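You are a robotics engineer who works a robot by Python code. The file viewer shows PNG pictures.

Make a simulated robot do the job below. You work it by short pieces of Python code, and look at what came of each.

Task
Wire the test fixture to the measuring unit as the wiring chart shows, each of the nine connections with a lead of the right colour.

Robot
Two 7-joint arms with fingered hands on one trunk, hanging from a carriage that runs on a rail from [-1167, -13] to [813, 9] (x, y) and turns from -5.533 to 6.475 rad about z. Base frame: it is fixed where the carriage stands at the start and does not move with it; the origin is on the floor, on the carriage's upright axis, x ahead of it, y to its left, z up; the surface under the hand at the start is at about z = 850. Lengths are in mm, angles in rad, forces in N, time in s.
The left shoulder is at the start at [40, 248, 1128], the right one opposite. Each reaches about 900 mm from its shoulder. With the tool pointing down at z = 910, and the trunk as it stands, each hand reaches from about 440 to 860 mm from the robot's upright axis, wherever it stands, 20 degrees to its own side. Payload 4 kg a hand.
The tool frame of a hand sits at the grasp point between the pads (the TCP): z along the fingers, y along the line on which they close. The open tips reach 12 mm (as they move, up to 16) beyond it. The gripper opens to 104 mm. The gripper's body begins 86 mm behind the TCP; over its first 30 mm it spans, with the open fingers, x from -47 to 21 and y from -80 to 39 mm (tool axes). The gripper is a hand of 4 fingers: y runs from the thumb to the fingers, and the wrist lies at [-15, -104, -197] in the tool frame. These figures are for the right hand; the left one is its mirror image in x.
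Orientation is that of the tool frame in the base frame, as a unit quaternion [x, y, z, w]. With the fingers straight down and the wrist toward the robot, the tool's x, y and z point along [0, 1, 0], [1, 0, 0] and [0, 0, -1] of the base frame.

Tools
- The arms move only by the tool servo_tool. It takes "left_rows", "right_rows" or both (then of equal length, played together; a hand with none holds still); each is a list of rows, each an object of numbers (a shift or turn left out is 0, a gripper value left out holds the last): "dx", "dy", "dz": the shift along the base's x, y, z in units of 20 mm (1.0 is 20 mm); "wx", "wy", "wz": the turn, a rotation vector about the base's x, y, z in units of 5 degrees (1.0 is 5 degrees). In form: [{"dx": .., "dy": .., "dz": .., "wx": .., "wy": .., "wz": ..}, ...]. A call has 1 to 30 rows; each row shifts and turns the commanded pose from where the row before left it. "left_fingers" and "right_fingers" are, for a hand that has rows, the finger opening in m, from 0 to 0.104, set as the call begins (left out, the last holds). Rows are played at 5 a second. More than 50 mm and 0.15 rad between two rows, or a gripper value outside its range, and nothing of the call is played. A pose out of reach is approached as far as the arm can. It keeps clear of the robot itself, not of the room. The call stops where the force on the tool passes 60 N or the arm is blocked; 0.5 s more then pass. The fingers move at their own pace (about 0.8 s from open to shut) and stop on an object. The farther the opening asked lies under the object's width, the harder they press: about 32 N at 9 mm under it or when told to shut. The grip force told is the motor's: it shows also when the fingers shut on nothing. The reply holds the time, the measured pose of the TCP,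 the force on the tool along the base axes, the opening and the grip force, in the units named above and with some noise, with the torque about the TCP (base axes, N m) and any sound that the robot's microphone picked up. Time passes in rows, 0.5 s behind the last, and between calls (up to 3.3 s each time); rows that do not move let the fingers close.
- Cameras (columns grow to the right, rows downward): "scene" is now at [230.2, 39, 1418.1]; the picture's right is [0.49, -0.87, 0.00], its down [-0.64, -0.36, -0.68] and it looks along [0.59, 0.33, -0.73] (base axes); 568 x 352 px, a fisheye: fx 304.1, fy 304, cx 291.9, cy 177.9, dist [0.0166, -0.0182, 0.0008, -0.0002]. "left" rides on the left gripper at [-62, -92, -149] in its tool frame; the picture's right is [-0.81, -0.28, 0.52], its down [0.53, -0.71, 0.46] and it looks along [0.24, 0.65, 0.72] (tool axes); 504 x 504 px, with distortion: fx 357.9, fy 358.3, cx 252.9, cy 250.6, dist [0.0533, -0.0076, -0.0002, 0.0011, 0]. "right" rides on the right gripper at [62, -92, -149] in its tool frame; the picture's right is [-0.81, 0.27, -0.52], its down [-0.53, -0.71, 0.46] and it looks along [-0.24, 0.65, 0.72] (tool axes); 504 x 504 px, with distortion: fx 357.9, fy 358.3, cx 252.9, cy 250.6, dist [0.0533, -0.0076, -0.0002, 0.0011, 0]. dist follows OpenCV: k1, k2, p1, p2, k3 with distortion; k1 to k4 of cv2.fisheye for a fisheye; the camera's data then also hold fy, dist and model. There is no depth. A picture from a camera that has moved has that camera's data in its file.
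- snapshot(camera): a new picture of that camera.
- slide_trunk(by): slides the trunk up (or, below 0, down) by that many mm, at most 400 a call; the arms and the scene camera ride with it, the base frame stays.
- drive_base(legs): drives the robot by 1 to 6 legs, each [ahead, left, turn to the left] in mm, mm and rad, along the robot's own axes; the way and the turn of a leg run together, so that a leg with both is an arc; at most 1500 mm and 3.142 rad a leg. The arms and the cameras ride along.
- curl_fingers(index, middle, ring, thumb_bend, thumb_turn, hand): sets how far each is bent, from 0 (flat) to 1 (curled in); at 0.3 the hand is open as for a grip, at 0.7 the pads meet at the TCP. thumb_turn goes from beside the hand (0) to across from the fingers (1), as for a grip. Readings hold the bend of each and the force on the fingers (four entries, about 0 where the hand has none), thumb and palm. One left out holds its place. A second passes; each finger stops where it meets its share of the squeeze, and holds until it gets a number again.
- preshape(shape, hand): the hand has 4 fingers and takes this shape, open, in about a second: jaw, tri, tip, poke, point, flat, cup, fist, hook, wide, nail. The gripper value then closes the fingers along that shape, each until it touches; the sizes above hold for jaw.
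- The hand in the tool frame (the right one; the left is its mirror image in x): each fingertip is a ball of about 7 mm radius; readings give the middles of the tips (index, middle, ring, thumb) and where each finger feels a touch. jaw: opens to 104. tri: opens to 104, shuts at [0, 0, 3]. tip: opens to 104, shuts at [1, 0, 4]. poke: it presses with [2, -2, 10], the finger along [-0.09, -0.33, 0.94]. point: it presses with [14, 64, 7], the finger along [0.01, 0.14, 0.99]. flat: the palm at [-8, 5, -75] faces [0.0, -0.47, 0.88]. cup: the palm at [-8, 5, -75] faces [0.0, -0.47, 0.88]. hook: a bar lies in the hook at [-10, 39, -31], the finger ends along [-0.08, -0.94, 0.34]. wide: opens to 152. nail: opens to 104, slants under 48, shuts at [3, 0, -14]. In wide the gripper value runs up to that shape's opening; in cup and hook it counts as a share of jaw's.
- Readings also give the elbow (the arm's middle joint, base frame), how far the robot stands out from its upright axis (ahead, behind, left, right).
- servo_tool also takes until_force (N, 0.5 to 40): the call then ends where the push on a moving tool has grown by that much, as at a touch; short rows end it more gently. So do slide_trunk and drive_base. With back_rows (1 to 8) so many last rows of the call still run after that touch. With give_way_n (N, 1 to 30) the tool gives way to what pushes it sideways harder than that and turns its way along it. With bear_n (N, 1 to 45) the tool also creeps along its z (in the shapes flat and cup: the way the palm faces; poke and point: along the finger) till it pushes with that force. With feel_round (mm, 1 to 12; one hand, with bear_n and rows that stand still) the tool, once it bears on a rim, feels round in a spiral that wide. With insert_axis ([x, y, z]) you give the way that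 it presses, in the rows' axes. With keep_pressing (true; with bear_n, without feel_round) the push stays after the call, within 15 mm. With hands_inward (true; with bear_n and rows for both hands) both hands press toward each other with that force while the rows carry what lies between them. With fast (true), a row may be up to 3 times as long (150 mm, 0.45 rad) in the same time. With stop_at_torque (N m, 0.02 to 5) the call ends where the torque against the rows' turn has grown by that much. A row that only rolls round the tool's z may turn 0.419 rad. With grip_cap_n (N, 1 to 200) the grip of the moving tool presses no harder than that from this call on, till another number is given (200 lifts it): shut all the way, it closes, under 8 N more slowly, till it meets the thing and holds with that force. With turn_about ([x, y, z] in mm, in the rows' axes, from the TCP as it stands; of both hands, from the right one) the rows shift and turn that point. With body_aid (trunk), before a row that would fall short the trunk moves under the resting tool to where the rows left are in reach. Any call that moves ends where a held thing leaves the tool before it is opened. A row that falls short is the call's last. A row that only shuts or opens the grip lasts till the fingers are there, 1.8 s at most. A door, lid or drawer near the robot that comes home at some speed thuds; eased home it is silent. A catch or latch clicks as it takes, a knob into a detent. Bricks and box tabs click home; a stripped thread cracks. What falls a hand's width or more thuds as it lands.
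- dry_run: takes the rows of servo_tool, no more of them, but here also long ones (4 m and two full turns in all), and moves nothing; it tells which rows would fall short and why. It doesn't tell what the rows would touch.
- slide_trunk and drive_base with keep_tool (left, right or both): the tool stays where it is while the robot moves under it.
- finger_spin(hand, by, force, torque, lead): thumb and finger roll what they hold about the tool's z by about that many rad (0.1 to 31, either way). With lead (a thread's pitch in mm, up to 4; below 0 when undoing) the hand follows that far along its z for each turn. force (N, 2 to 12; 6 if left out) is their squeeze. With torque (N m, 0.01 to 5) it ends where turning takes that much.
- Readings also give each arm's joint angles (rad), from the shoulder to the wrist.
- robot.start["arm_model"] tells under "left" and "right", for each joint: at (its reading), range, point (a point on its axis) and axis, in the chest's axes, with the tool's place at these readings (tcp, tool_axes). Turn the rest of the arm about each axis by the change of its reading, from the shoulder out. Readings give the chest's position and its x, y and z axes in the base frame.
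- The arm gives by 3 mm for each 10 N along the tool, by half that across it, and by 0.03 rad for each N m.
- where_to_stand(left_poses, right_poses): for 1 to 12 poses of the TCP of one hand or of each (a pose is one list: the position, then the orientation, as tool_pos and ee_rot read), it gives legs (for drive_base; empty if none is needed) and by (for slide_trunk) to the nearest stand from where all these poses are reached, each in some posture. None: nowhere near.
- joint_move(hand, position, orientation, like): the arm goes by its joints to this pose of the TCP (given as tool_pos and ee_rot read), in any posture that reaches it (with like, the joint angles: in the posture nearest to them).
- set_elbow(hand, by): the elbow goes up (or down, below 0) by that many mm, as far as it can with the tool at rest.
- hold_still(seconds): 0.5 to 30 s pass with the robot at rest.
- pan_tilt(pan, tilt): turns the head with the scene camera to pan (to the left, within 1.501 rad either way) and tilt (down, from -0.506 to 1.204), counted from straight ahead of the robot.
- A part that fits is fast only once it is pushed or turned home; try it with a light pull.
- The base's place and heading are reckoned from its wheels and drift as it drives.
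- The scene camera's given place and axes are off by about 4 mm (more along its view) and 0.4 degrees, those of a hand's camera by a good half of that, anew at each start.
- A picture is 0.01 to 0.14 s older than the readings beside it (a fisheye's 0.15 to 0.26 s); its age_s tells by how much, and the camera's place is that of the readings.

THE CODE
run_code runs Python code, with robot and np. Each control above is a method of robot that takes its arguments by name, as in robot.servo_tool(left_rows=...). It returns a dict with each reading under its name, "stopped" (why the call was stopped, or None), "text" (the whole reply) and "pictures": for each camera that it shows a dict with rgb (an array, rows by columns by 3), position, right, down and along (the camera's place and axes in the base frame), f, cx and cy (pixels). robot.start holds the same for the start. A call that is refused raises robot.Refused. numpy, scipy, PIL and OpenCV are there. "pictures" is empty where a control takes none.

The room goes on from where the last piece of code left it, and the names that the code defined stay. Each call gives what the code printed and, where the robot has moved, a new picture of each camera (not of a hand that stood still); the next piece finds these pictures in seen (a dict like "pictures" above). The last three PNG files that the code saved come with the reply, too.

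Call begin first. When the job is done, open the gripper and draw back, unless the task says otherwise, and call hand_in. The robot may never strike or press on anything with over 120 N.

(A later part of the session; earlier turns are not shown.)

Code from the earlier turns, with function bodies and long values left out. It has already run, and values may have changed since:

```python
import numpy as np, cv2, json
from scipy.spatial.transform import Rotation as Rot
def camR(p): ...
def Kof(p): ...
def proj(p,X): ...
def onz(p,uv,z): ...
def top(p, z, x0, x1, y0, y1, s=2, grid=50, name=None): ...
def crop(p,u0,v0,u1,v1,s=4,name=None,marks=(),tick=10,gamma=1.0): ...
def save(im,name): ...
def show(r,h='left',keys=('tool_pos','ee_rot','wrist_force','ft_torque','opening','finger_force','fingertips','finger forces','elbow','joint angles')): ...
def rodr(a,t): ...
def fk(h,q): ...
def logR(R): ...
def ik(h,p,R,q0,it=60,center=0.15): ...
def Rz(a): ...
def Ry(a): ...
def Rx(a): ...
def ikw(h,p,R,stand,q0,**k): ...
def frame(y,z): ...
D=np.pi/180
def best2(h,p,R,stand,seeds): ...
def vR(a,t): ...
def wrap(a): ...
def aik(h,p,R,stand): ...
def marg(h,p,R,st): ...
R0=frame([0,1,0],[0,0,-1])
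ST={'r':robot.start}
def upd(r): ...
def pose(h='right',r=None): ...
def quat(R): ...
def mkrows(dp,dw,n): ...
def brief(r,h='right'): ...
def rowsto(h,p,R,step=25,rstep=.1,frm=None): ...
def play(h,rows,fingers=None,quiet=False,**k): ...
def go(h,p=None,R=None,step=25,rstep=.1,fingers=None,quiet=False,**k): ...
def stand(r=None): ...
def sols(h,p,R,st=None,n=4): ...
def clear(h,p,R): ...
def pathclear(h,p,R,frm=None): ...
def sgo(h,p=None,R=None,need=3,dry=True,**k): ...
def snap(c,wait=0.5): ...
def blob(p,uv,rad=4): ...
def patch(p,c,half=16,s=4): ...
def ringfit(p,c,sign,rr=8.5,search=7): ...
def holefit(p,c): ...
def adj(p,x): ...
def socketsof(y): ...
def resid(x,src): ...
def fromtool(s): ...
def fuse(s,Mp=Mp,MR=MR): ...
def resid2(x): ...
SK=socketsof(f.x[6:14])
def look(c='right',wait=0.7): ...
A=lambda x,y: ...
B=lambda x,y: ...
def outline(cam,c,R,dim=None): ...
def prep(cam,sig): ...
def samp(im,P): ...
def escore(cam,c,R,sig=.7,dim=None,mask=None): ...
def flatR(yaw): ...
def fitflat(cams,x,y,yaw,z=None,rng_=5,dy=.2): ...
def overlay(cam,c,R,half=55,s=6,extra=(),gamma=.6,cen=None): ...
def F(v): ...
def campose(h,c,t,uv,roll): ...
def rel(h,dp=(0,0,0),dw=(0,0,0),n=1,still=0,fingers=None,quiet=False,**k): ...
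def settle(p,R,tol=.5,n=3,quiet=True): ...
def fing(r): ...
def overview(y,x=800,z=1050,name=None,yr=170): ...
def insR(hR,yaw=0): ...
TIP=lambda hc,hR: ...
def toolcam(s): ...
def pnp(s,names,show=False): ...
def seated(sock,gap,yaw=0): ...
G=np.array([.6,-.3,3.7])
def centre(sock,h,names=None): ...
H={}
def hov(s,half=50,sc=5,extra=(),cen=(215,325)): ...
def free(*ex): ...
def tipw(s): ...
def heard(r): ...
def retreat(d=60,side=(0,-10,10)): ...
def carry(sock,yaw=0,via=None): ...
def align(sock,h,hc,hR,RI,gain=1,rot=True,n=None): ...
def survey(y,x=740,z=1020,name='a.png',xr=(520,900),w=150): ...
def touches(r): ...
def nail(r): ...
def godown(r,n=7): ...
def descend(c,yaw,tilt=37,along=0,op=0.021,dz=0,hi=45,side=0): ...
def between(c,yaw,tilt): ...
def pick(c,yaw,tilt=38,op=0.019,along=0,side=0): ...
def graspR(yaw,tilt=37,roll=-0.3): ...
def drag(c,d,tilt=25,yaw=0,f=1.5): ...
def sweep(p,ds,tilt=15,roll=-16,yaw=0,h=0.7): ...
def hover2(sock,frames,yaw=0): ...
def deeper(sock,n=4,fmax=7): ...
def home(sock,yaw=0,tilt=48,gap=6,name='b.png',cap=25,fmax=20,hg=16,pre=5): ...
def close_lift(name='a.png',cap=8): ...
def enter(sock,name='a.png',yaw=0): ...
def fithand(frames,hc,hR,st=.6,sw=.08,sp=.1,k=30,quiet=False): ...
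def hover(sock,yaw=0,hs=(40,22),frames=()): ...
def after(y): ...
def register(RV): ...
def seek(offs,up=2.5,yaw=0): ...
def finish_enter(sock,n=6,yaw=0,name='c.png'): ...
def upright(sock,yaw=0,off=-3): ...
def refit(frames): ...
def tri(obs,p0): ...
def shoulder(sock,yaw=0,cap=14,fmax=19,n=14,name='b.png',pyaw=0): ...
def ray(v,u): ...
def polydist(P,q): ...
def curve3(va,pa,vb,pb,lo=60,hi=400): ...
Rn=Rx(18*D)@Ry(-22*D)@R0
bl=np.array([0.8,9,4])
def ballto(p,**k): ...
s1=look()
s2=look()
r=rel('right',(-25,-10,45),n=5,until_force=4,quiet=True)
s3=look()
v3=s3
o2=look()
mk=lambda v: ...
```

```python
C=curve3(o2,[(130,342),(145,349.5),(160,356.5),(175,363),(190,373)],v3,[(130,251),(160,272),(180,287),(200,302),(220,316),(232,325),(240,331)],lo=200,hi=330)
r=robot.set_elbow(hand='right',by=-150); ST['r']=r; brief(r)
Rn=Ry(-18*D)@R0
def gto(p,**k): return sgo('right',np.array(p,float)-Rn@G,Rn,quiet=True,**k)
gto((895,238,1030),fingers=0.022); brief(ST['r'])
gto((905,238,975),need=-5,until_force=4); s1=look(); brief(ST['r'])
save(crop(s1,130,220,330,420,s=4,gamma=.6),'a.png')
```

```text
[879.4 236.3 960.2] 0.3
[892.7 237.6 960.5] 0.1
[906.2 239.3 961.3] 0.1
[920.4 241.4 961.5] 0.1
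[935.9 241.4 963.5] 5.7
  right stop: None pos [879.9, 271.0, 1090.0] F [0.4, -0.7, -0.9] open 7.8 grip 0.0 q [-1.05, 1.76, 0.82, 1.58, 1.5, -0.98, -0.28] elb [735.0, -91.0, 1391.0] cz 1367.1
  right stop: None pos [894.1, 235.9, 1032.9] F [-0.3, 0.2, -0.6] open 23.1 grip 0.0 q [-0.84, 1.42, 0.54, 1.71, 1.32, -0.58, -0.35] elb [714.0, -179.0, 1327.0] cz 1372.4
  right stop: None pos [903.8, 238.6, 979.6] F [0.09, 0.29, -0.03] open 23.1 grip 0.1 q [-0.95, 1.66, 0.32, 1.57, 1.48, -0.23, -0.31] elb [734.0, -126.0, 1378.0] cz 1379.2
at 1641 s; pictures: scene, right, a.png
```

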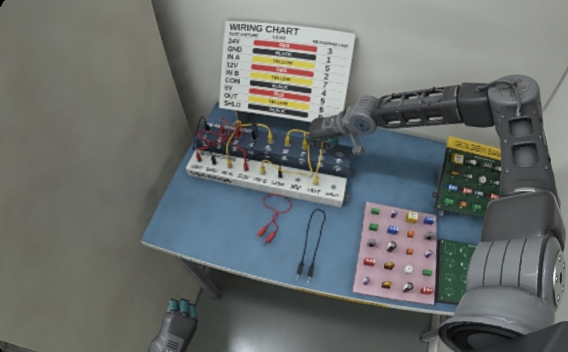

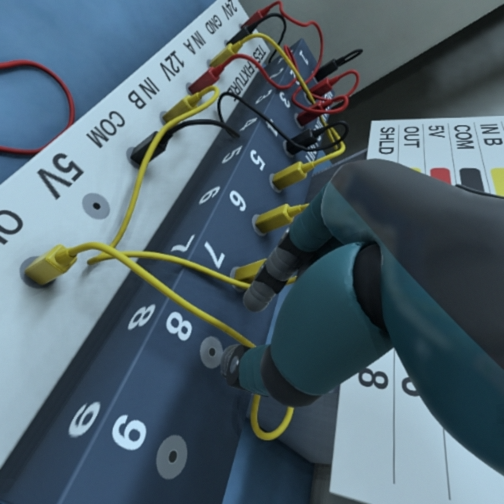

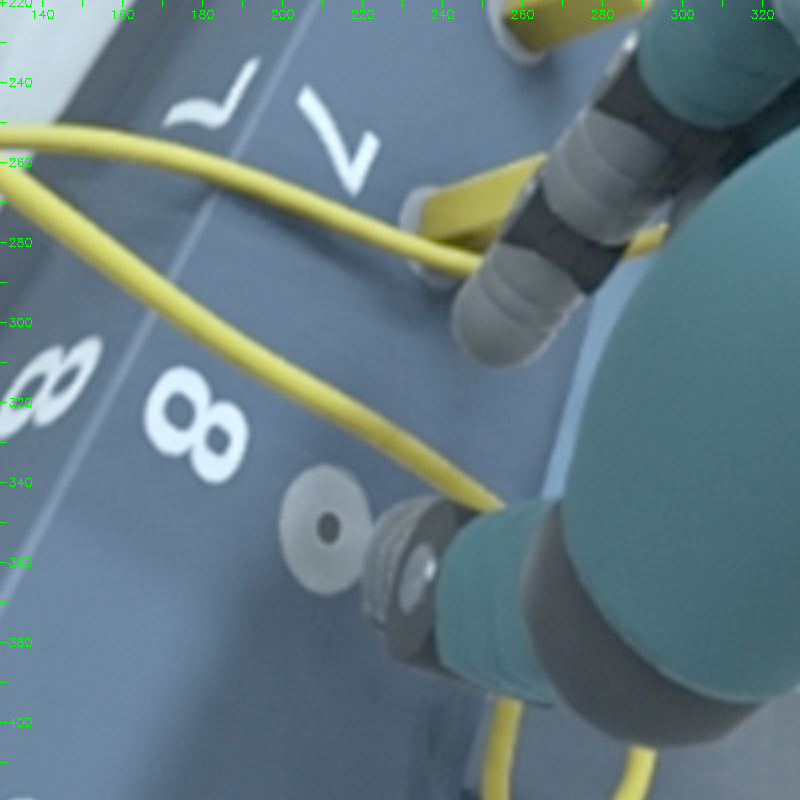

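```python
gto((907,239,950),need=-15,until_force=4,step=8); fing(ST['r'])
r=rel('right',n=5,fingers=0.0,grip_cap_n=5,quiet=True); fing(r); s1=look()
r=rel('right',(-3,0,35),n=7,until_force=4,quiet=True); fing(r); s2=look()
r=rel('right',(-3,0,40),n=8,until_force=4,quiet=True); fing(r); s3=look(); brief(r)
save(np.hstack([s['rgb'] for s in (s1,s2,s3)]),'a.png')
l=look('left',0); save(crop(l,220,20,460,260,s=3),'b.png')
```

```text
open 23.1 grip 0.0 [0.2, 0.0, 0.1, 0.1, 0.1, 0.0] [-0.3, 18.1, 3.6] [-0.3, -18.7, 3.7] F None
   open 0.0 grip 5.2 [0.1, 0.0, 0.0, 0.0, 0.1, 0.1] [3.9, 4.1, 3.9] [-0.2, -7.9, 3.1] F [-0.04, -0.05, -0.03]
   open 0.0 grip 5.0 [0.0, 0.1, 0.0, 0.0, 0.0, 0.0] [3.7, 2.5, 3.6] [-0.2, -7.9, 3.1] F None
   open 0.0 grip 5.2 [0.1, 0.0, 0.0, 0.1, 0.0, 0.0] [3.7, 2.5, 3.6] [-0.2, -7.9, 3.1] F None
  right stop: None pos [901.2, 239.1, 1027.5] F [-0.2, 0.7, -1.3] open 0.0 grip 5.2 q [-0.36, 1.79, -0.28, 1.66, 1.65, -0.22, -0.34] elb [731.0, -120.0, 1428.0] cz 1379.7
at 1651 s; pictures: scene, right, a.png, b.png
```

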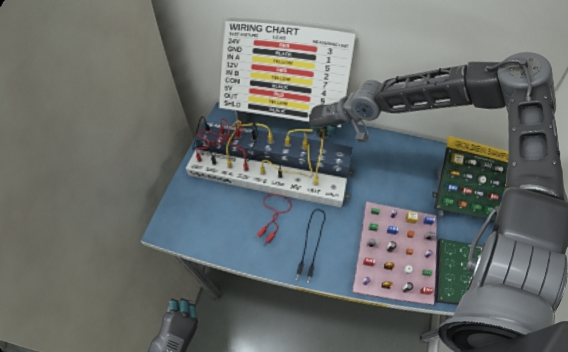

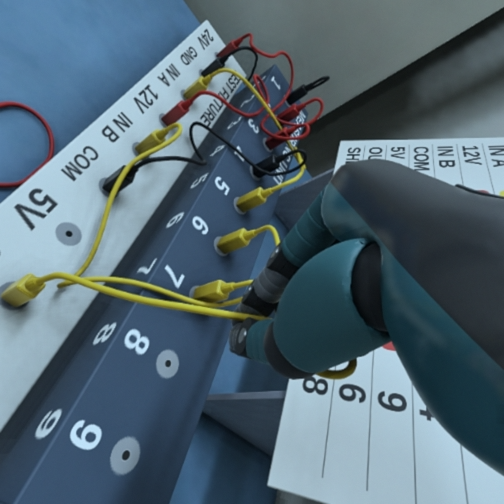

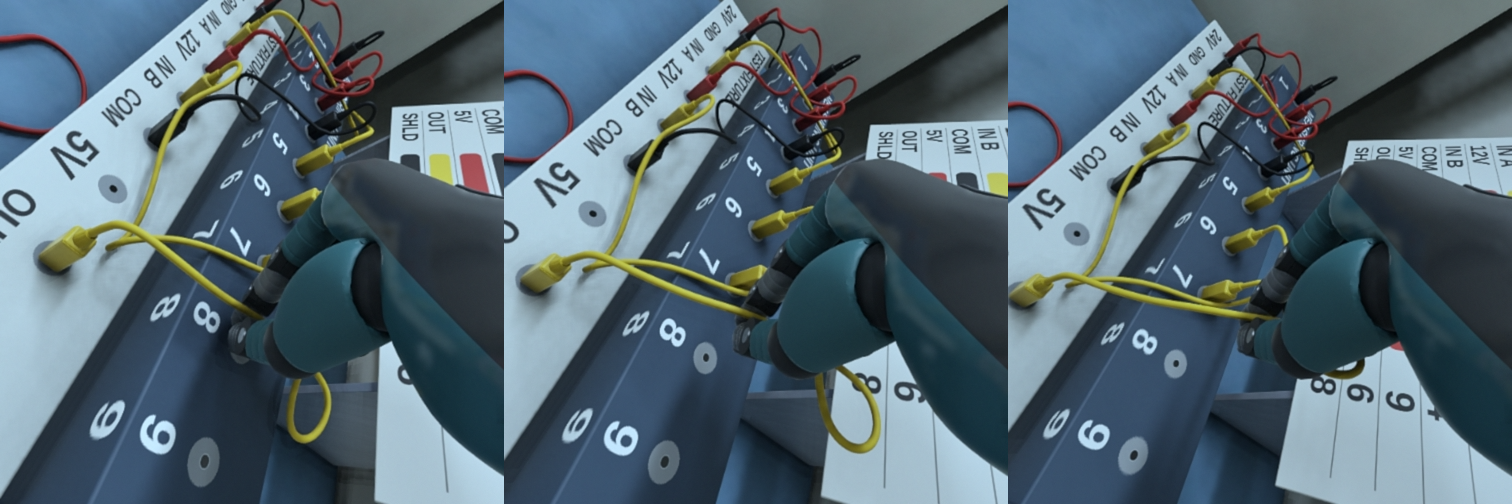

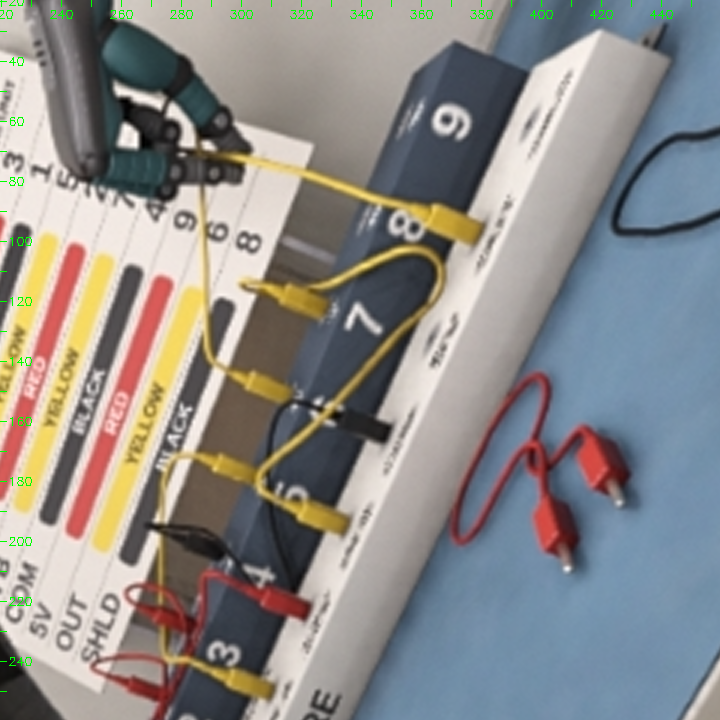

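```python
r=rel('right',(0,83,-3),n=14,until_force=4,quiet=True); fing(r); s1=look(); brief(r)
l1=look('left',0)
r=rel('right',(-8,0,-35),n=7,until_force=3,quiet=True); fing(r); s2=look()
l2=look('left',0); brief(r)
save(np.hstack([s['rgb'] for s in (s1,s2)]),'a.png')
save(np.hstack([crop(l,200,20,440,260,s=3) for l in (l1,l2)]),'b.png')
```

```text
open 0.0 grip 5.1 [0.0, 0.1, 0.0, 0.1, 0.0, 0.1] [3.7, 2.5, 3.6] [-0.2, -7.9, 3.1] F None
  right stop: None pos [899.0, 322.8, 1024.5] F [0.4, -0.4, -0.1] open 0.0 grip 5.1 q [-0.99, 1.99, 0.28, 1.48, 1.74, -0.18, -0.25] elb [737.0, -33.0, 1431.0] cz 1379.7
   open 0.0 grip 4.9 [0.0, 0.0, 0.1, 0.0, 0.1, 0.0] [3.7, 2.5, 3.6] [-1.4, -6.2, 2.8] F None
  right stop: None pos [894.5, 323.3, 988.7] F [-0.1, -1.3, -0.6] open 0.0 grip 4.9 q [-1.08, 2.09, 0.23, 1.45, 1.7, -0.04, -0.11] elb [737.0, -2.0, 1431.0] cz 1379.7
at 1658 s; pictures: scene, right, a.png, b.png
```

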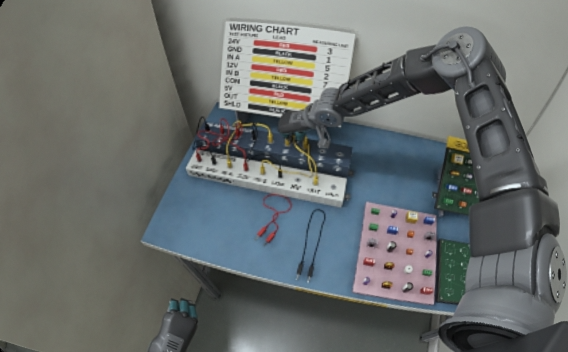

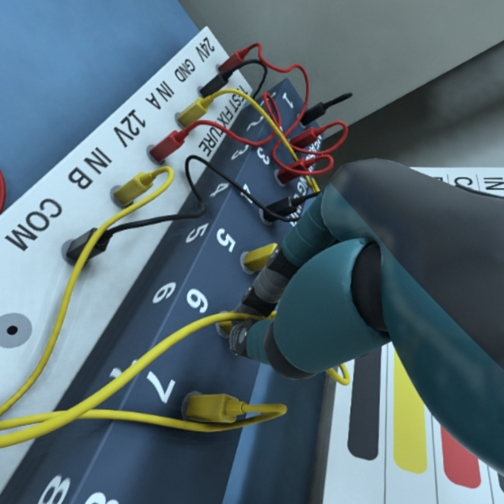

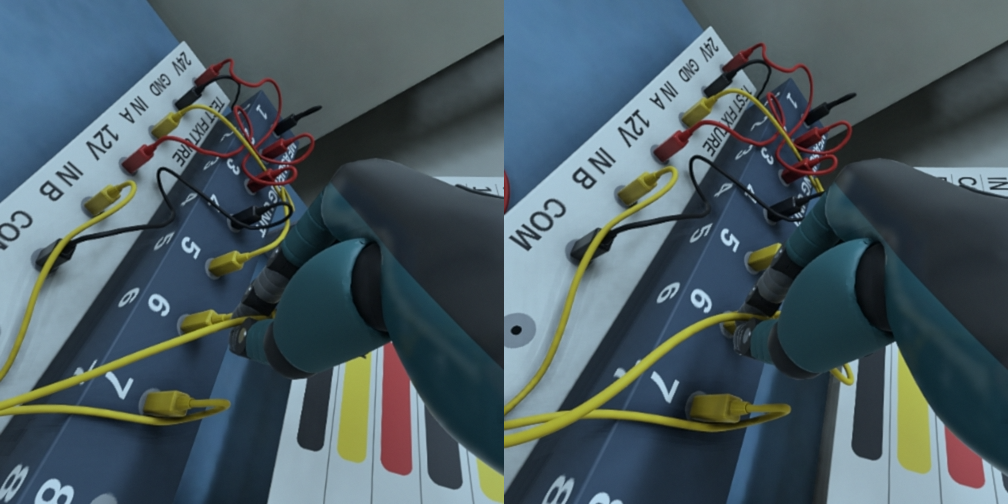

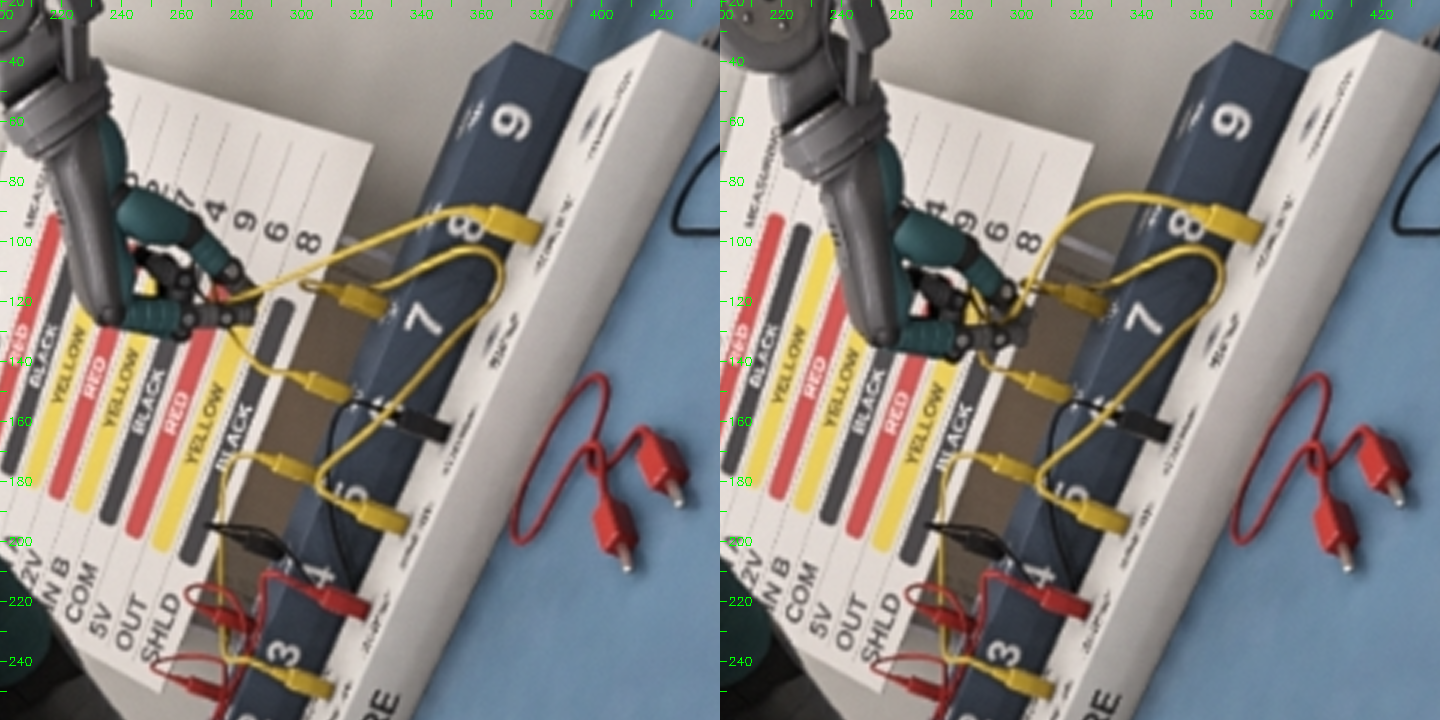

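```python
r=rel('right',(-3,0,-32),n=8,until_force=3,quiet=True); fing(r); s2=look()
l2=look('left',0); brief(r)
save(np.hstack([crop(s2,130,230,400,500,s=3,gamma=.7),crop(l2,200,20,470,290,s=3)]),'b.png')
```

```text
open 0.0 grip 5.2 [0.1, 0.0, 0.1, 0.0, 0.0, 0.1] [3.7, 2.5, 3.6] [-1.4, -6.2, 2.8] F None
  right stop: None pos [889.4, 322.1, 957.9] F [1.2, 0.6, 0.3] open 0.0 grip 5.2 q [-1.16, 2.3, 0.03, 1.41, 1.78, 0.19, 0.05] elb [719.0, 55.0, 1436.0] cz 1379.5
at 1661 s; pictures: scene, right, b.png
```

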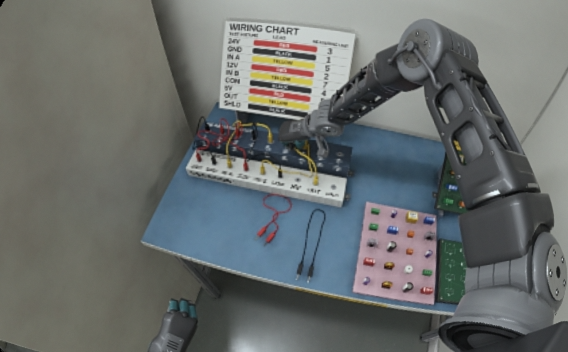

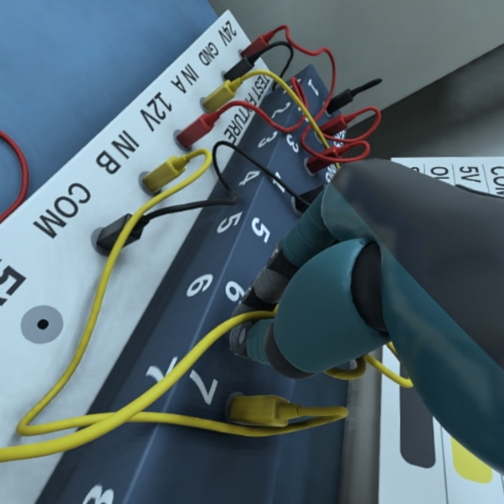

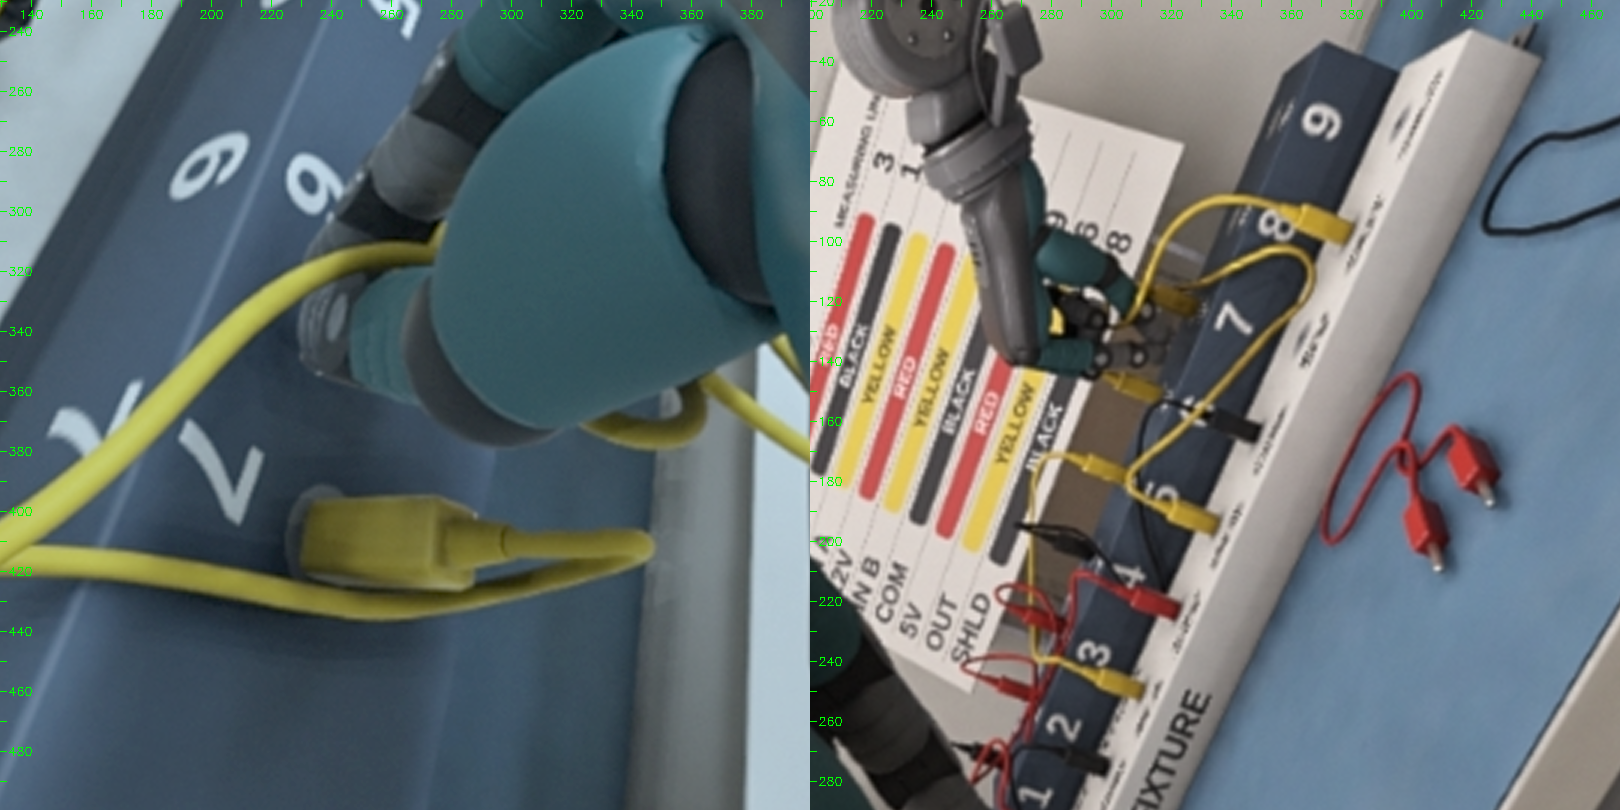

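```python
r=rel('right',(-8,-12,0),n=4,fingers=0.03,grip_cap_n=8,until_force=3,quiet=True); fing(r); s1=look()
r=rel('right',(-4,-30,0),n=6,until_force=3,quiet=True); fing(r); s2=look()
r=rel('right',(-15,-6,60),n=8,until_force=3,quiet=True); fing(r); s3=look(); brief(r)
save(np.hstack([s['rgb'] for s in (s1,s2,s3)]),'a.png')
l2=look('left',0); save(crop(l2,200,20,470,290,s=3),'b.png')
```

```text
open 29.0 grip 0.1 [0.0, 0.0, 0.0, 0.1, 0.0, 0.1] [0.0, 22.2, 4.4] [0.9, -22.9, 2.7] F None
   open 29.0 grip 0.2 [0.0, 0.0, 0.1, 0.1, 0.0, 0.0] [0.0, 22.2, 4.4] [0.9, -22.9, 2.7] F None
   open 29.0 grip 0.2 [0.0, 0.1, 0.0, 0.1, 0.0, 0.1] [0.0, 22.2, 4.4] [0.9, -22.9, 2.7] F None
  right stop: None pos [863.1, 274.8, 1017.1] F [0.1, 0.2, -0.5] open 29.0 grip 0.2 q [-0.78, 2.3, -0.26, 1.72, 2.01, 0.22, -0.22] elb [706.0, 15.0, 1507.0] cz 1377.0
at 1669 s; pictures: scene, right, a.png, b.png
```

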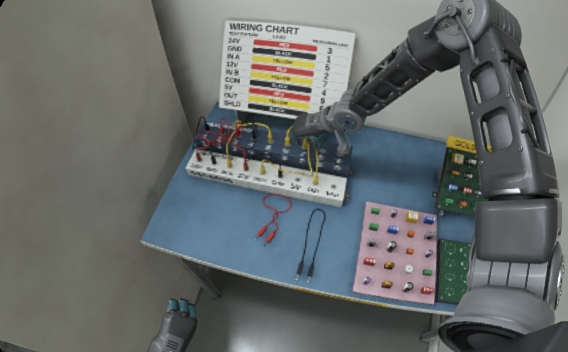

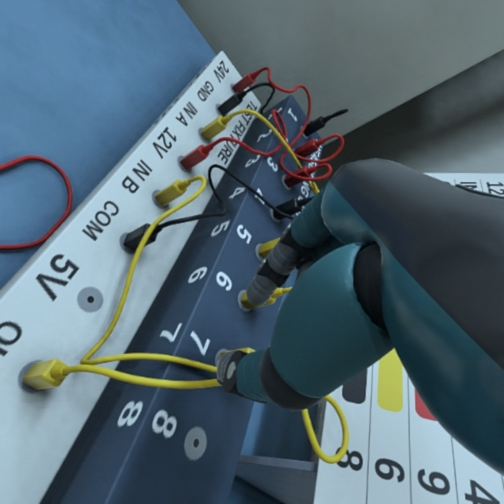

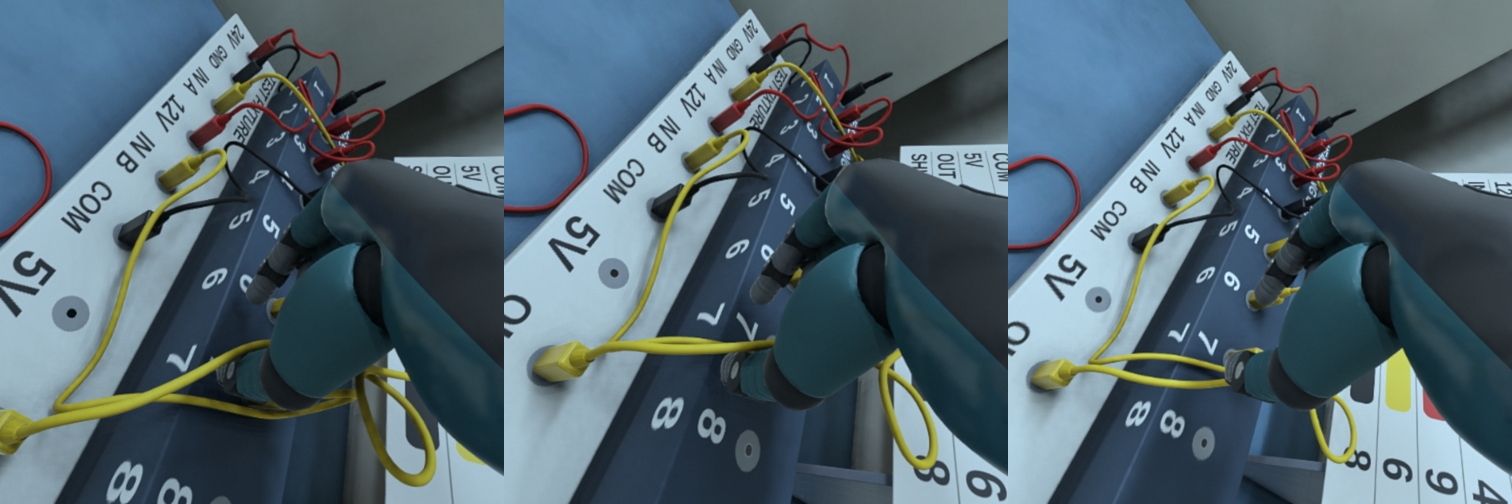

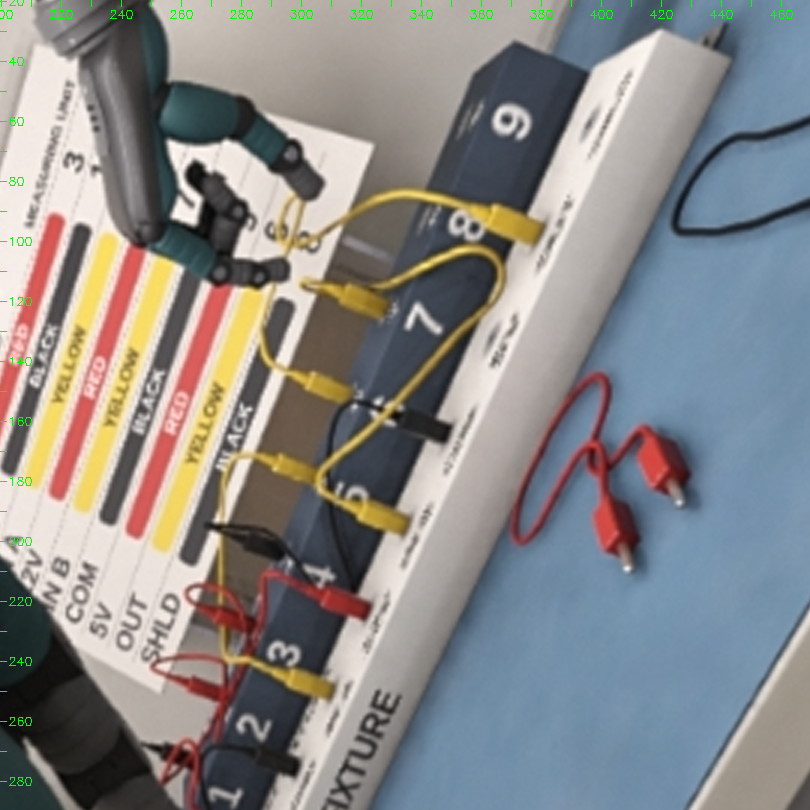

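```python
sgo('right',(780,275,1090),Ry(-25*D)@R0,quiet=True,until_force=5,fingers=0.021); brief(ST['r'])
q=Rot.from_matrix(Ry(-28*D)@R0).as_quat()
r=robot.joint_move(hand='right',position=[780,275,1100],orientation=q.tolist(),like=[0.0,0.9,-0.1,1.95,0.6,-1.1,-0.1]); ST['r']=r; brief(r)
sgo('right',(850,190,1065),Ry(-35*D)@R0,quiet=True,until_force=6); o1=look(); brief(ST['r'])
sgo('right',(880,290,1090),Rx(-20*D)@Ry(-15*D)@R0,quiet=True,until_force=6); o2=look(); brief(ST['r'])
save(np.hstack([crop(o1,30,200,280,450,s=3.6,marks=mk(o1)),crop(o2,20,254,270,504,s=3.6,marks=mk(o2))]),'a.png')
```

```text
right stop: None pos [780.3, 275.2, 1090.9] F [-0.4, 0.5, -0.7] open 20.4 grip 0.0 q [-0.53, 2.56, -0.36, 2.13, 2.81, 0.4, -0.89] elb [651.0, 31.0, 1590.0] cz 1378.4
  right stop: None pos [780.7, 274.6, 1099.7] F [-0.4, 0.3, 0.2] open 20.5 grip 0.2 q [-0.34, 1.07, 0.3, 2.16, 0.69, -1.09, -0.09] elb [678.0, -179.0, 1231.0] cz 1378.5
  right stop: None pos [848.3, 192.6, 1065.0] F [0.15, -0.26, -0.17] open 20.5 grip 0.0 q [-0.67, 0.87, 0.61, 2.12, 0.67, -0.89, -0.39] elb [619.0, -242.0, 1209.0] cz 1378.5
  right stop: None pos [879.3, 290.1, 1091.3] F [0.2, -0.24, -0.46] open 20.5 grip 0.1 q [0.48, 1.12, -0.31, 1.52, 1.04, -1.39, -0.41] elb [720.0, -68.0, 1264.0] cz 1382.1
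at 1689 s; pictures: scene, right, a.png
```

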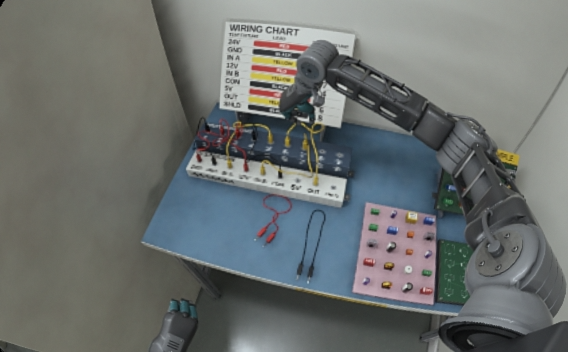

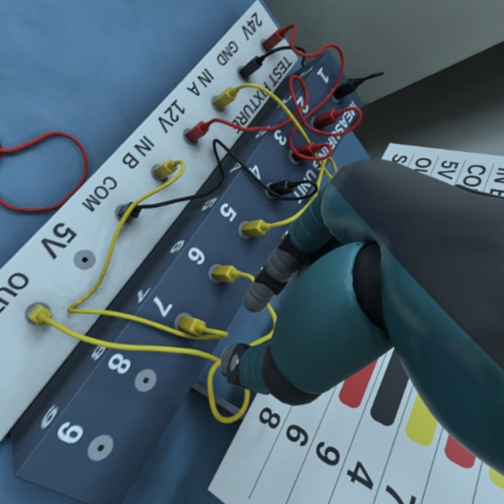

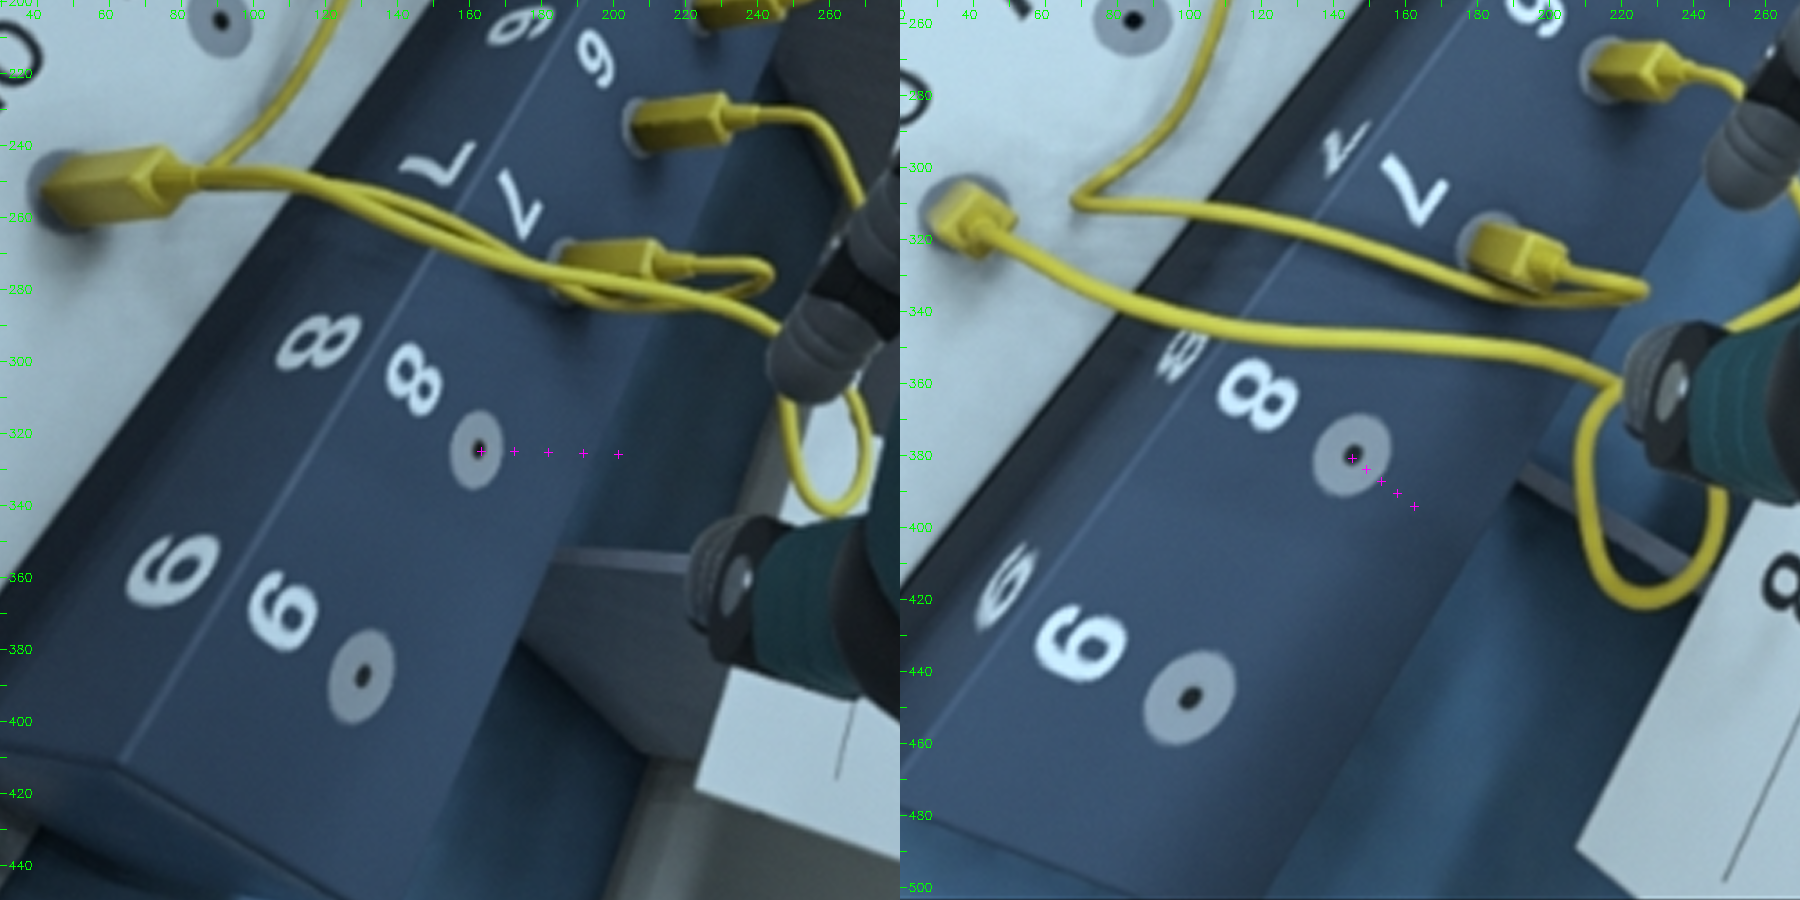

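```python
C=curve3(o2,[(80,336),(110,345),(140,348),(170,349.5),(200,353),(218,360)],o1,[(85,249),(110,250),(135,259),(160,271),(185,277),(210,282),(230,285),(246,291),(256,300)],lo=170,hi=290)
sgo('right',(800,240,1070),Ry(-25*D)@R0,quiet=True,until_force=6)
o=survey(190,665,1000,xr=(510,800),w=110); brief(ST['r'])
print(fitflat([o],559,222.5,0)); print(fitflat([o],560,191,0))
```

```text
[846.5 240.2 964.1] 0.0
[864.6 245.6 973.6] 0.0
[881.5 254.4 980.5] 0.1
[898.9 264.6 986.7] 0.1
[916.7 274.  995.9] 0.1
[ 929.   276.8 1002.9] 0.1
  right stop: None pos [665.8, 190.1, 1000.1] F [-0.09, -0.27, -0.08] open 20.5 grip 0.2 q [-0.29, 1.27, -0.1, 2.24, 0.82, -1.31, 0.2] elb [705.0, -164.0, 1275.0] cz 1378.1
(array([559.95036222, 223.32419319, 856.5       ]), np.float64(0.05417926212217681), np.float64(6.339671626182532))
(array([560.18368771, 192.01155488, 856.5       ]), np.float64(0.052836238363706226), np.float64(6.639503884761335))
at 1698 s; pictures: scene, right, a.png
```

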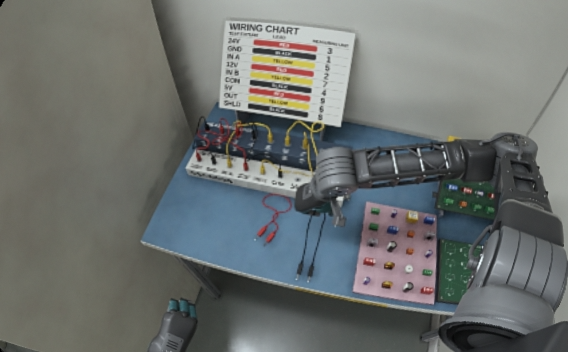

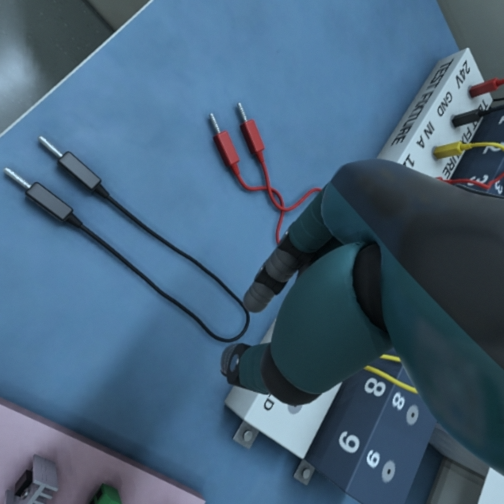

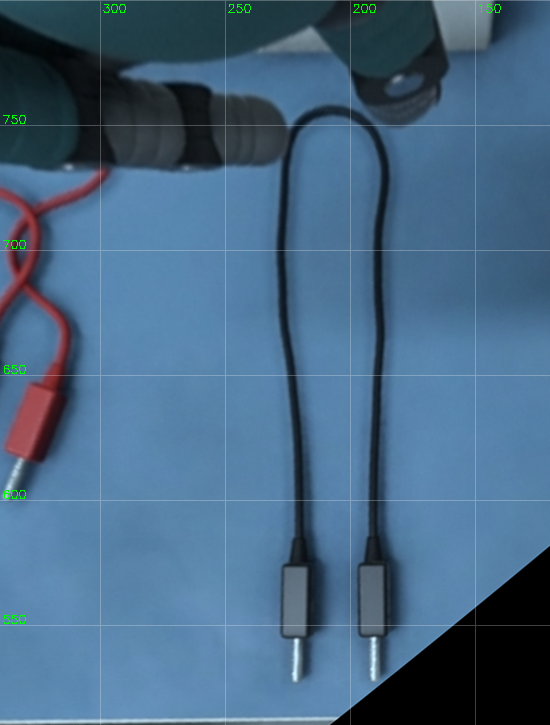

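```python
c,yw,sc=fitflat([o],560,191,0.0); yw=0.02
sgo('right',(c[0]+55,c[1],955),Ry(20*D)@R0,quiet=True,until_force=6); brief(ST['r'])
pick(c,yw,37,op=0.019); brief(ST['r']); save(H['im0'],'a.png')
```

```text
right stop: None pos [615.7, 190.0, 955.3] F [-0.2, 0.6, -0.1] open 20.5 grip 0.1 q [-0.74, 0.91, 0.32, 2.08, 1.41, -0.82, -0.29] elb [623.0, -249.0, 1220.0] cz 1379.7
target [562.5 192.1 861.8] at [563.1, 191.5, 861.9]
   open 20.6 grip 0.1 [0.3, 0.0, 0.0, 0.1, 1.0, 0.1] [0.1, 16.1, 4.7] [0.0, -17.9, 2.9] F [0.5, -0.23, 1.6] right_touch: [-, -, -, [-6.4, -19.0, 11.6]]
  refit [ 1.2 -2.3  0. ] -0.002
  hc [-1.5 -1.9  5.1]
  right stop: None pos [563.2, 191.5, 862.0] F [0.39, -0.15, 1.25] open 20.0 grip 0.1 q [-0.5, 0.75, 0.02, 1.74, 1.66, -0.88, -0.57] elb [593.0, -213.0, 1158.0] cz 1379.6
at 1711 s; pictures: scene, right, a.png
```

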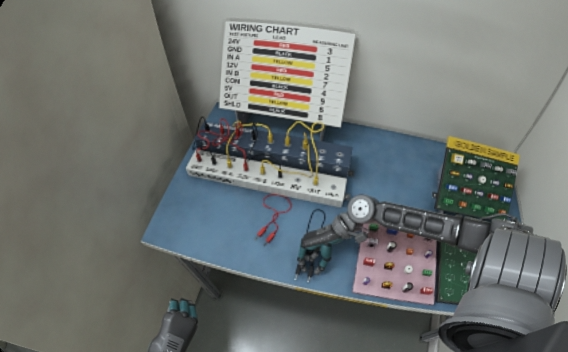

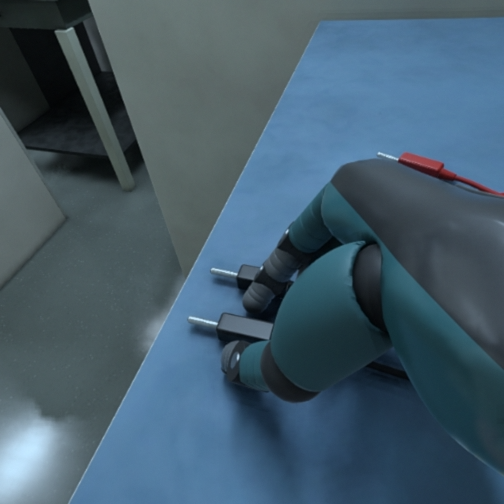

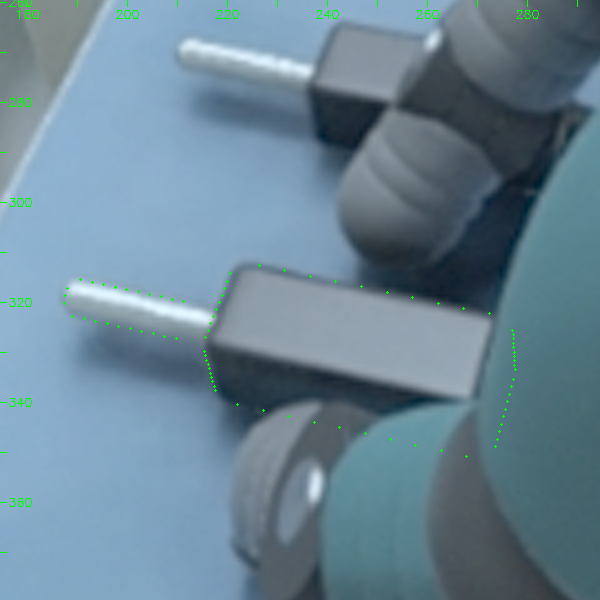

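```python
close_lift()
```

```text
open 7.1 grip 3.4 [3.3, 0.0, 0.0, 0.0, 3.9, 0.0] [1.7, 11.3, 3.9] [0.0, -10.8, 3.2] F [-0.05, -0.38, 0.86] right_touch: [[1.2, 7.1, 3.8], -, -, [-0.5, -5.4, 5.3]]
   open 7.8 grip 4.7 [4.5, 0.0, 0.1, 0.0, 4.3, 0.1] [1.7, 11.3, 3.9] [1.4, -10.4, 3.7] F [0.08, 0.16, -0.22] right_touch: [[0.5, 6.7, 4.0], -, -, [0.7, -5.0, 2.7]]
  wide pitch -1.3  inhand shift [ 0.71 -0.38  0.09] turn deg (roll,pitch,yaw) [ 3.  -1.3  1.2] tip [25.95 -0.69 24.22] was [24.75  0.49 24.69] score 6.8
  grip point in plug frame [ 1.1 -0.4  2.5]
at 1715 s; pictures: scene, right, a.png
```

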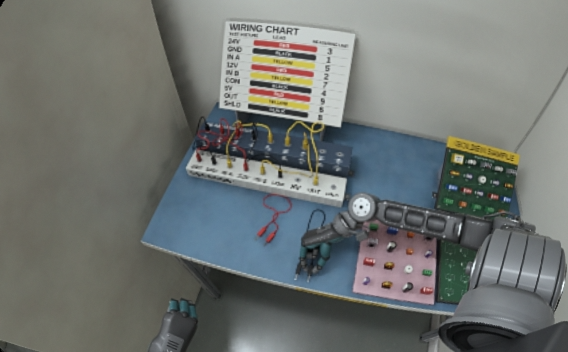

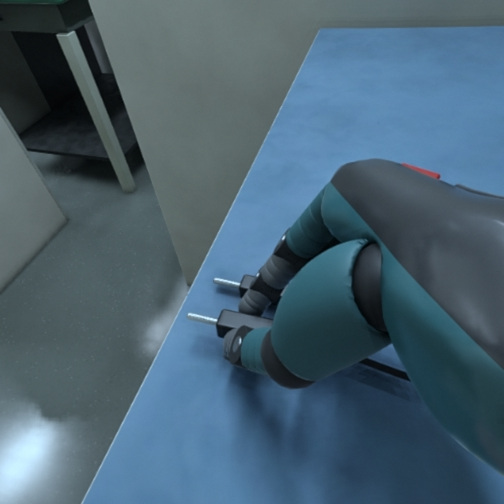

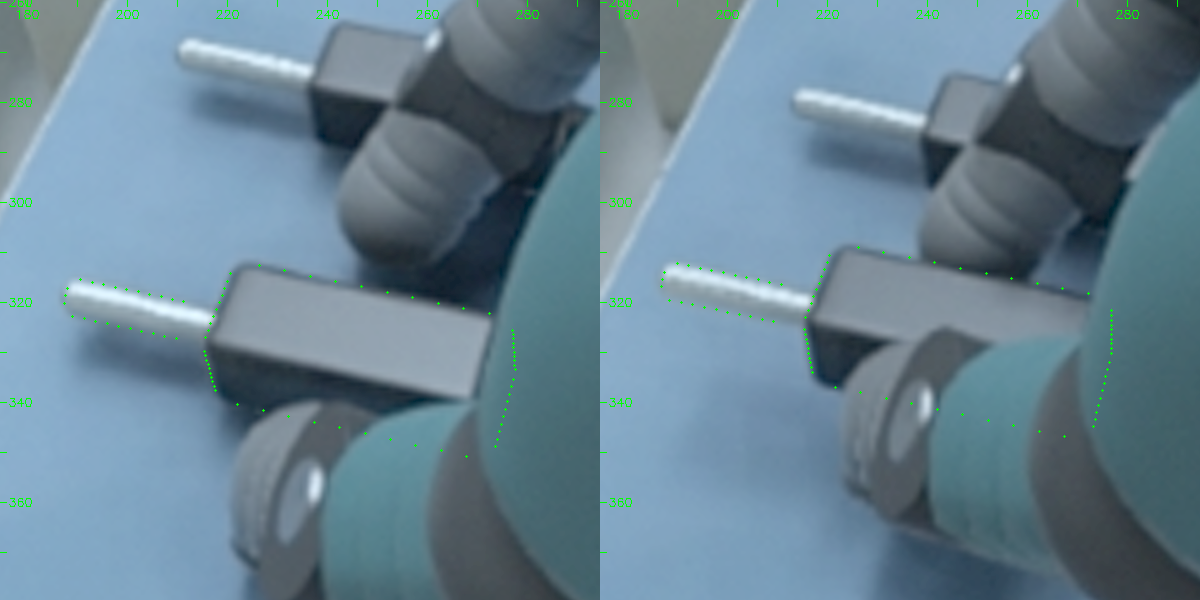

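```python
a2=carry('F9',via=[(640,165,945),(765,155,985)]); hover('F9',hs=(36,24)); brief(ST['r'])
```

```text
right stop: None pos [763.4, 157.0, 985.9] F [1.3, -0.1, -0.4] open 8.5 grip 5.0 q [-0.79, 0.46, 0.31, 2.25, -0.28, -0.63, -0.2] elb [489.0, -277.0, 1157.0] cz 1378.4
   open 8.5 grip 4.5 [4.8, 0.1, 0.0, 0.1, 4.8, 0.0] [1.5, 10.7, 3.6] [0.7, -11.0, 2.1] F [0.06, 0.33, -0.42] right_touch: [[1.5, 5.0, 3.9], -, -, [1.2, -5.9, 2.2]]
  wide pitch -6.1  inhand shift [ 0.06 -0.25 -0.14] turn deg (roll,pitch,yaw) [ 0. -5.  3.] tip [26.59 -2.08 22.37] was [24.75 -0.11 24.69] score 8.2
   open 8.2 grip 5.2 [5.0, 0.0, 0.0, 0.0, 5.0, 0.1] [1.5, 10.7, 3.6] [0.6, -10.3, 2.5] F [-0.14, -0.01, 0.12] right_touch: [[0.5, 5.9, 4.2], -, -, [0.6, -5.5, 3.3]]
  wide pitch -7.5  inhand shift [ 0.26 -0.5  -0.19] turn deg (roll,pitch,yaw) [-0.6 -5.1  1.8] tip [26.82 -1.27 22.31] was [24.75  0.24 24.69] score 7.9
  tip-socket [-0.48  0.19 25.59] turn [-1.2 -0.2 -0.1] ['F9']
  tip-socket [ 0.76 -1.08 10.05] turn [0. 0. 0.] []
  at [-1.18  1.03  2.58] []
  right stop: None pos [818.5, 180.6, 928.1] F [-0.25, -0.2, -0.08] open 8.3 grip 4.8 q [-0.59, 0.41, 0.27, 1.94, -0.41, -0.44, -0.19] elb [496.0, -234.0, 1115.0] cz 1378.3
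at 1731 s; pictures: scene, right, a.png
```

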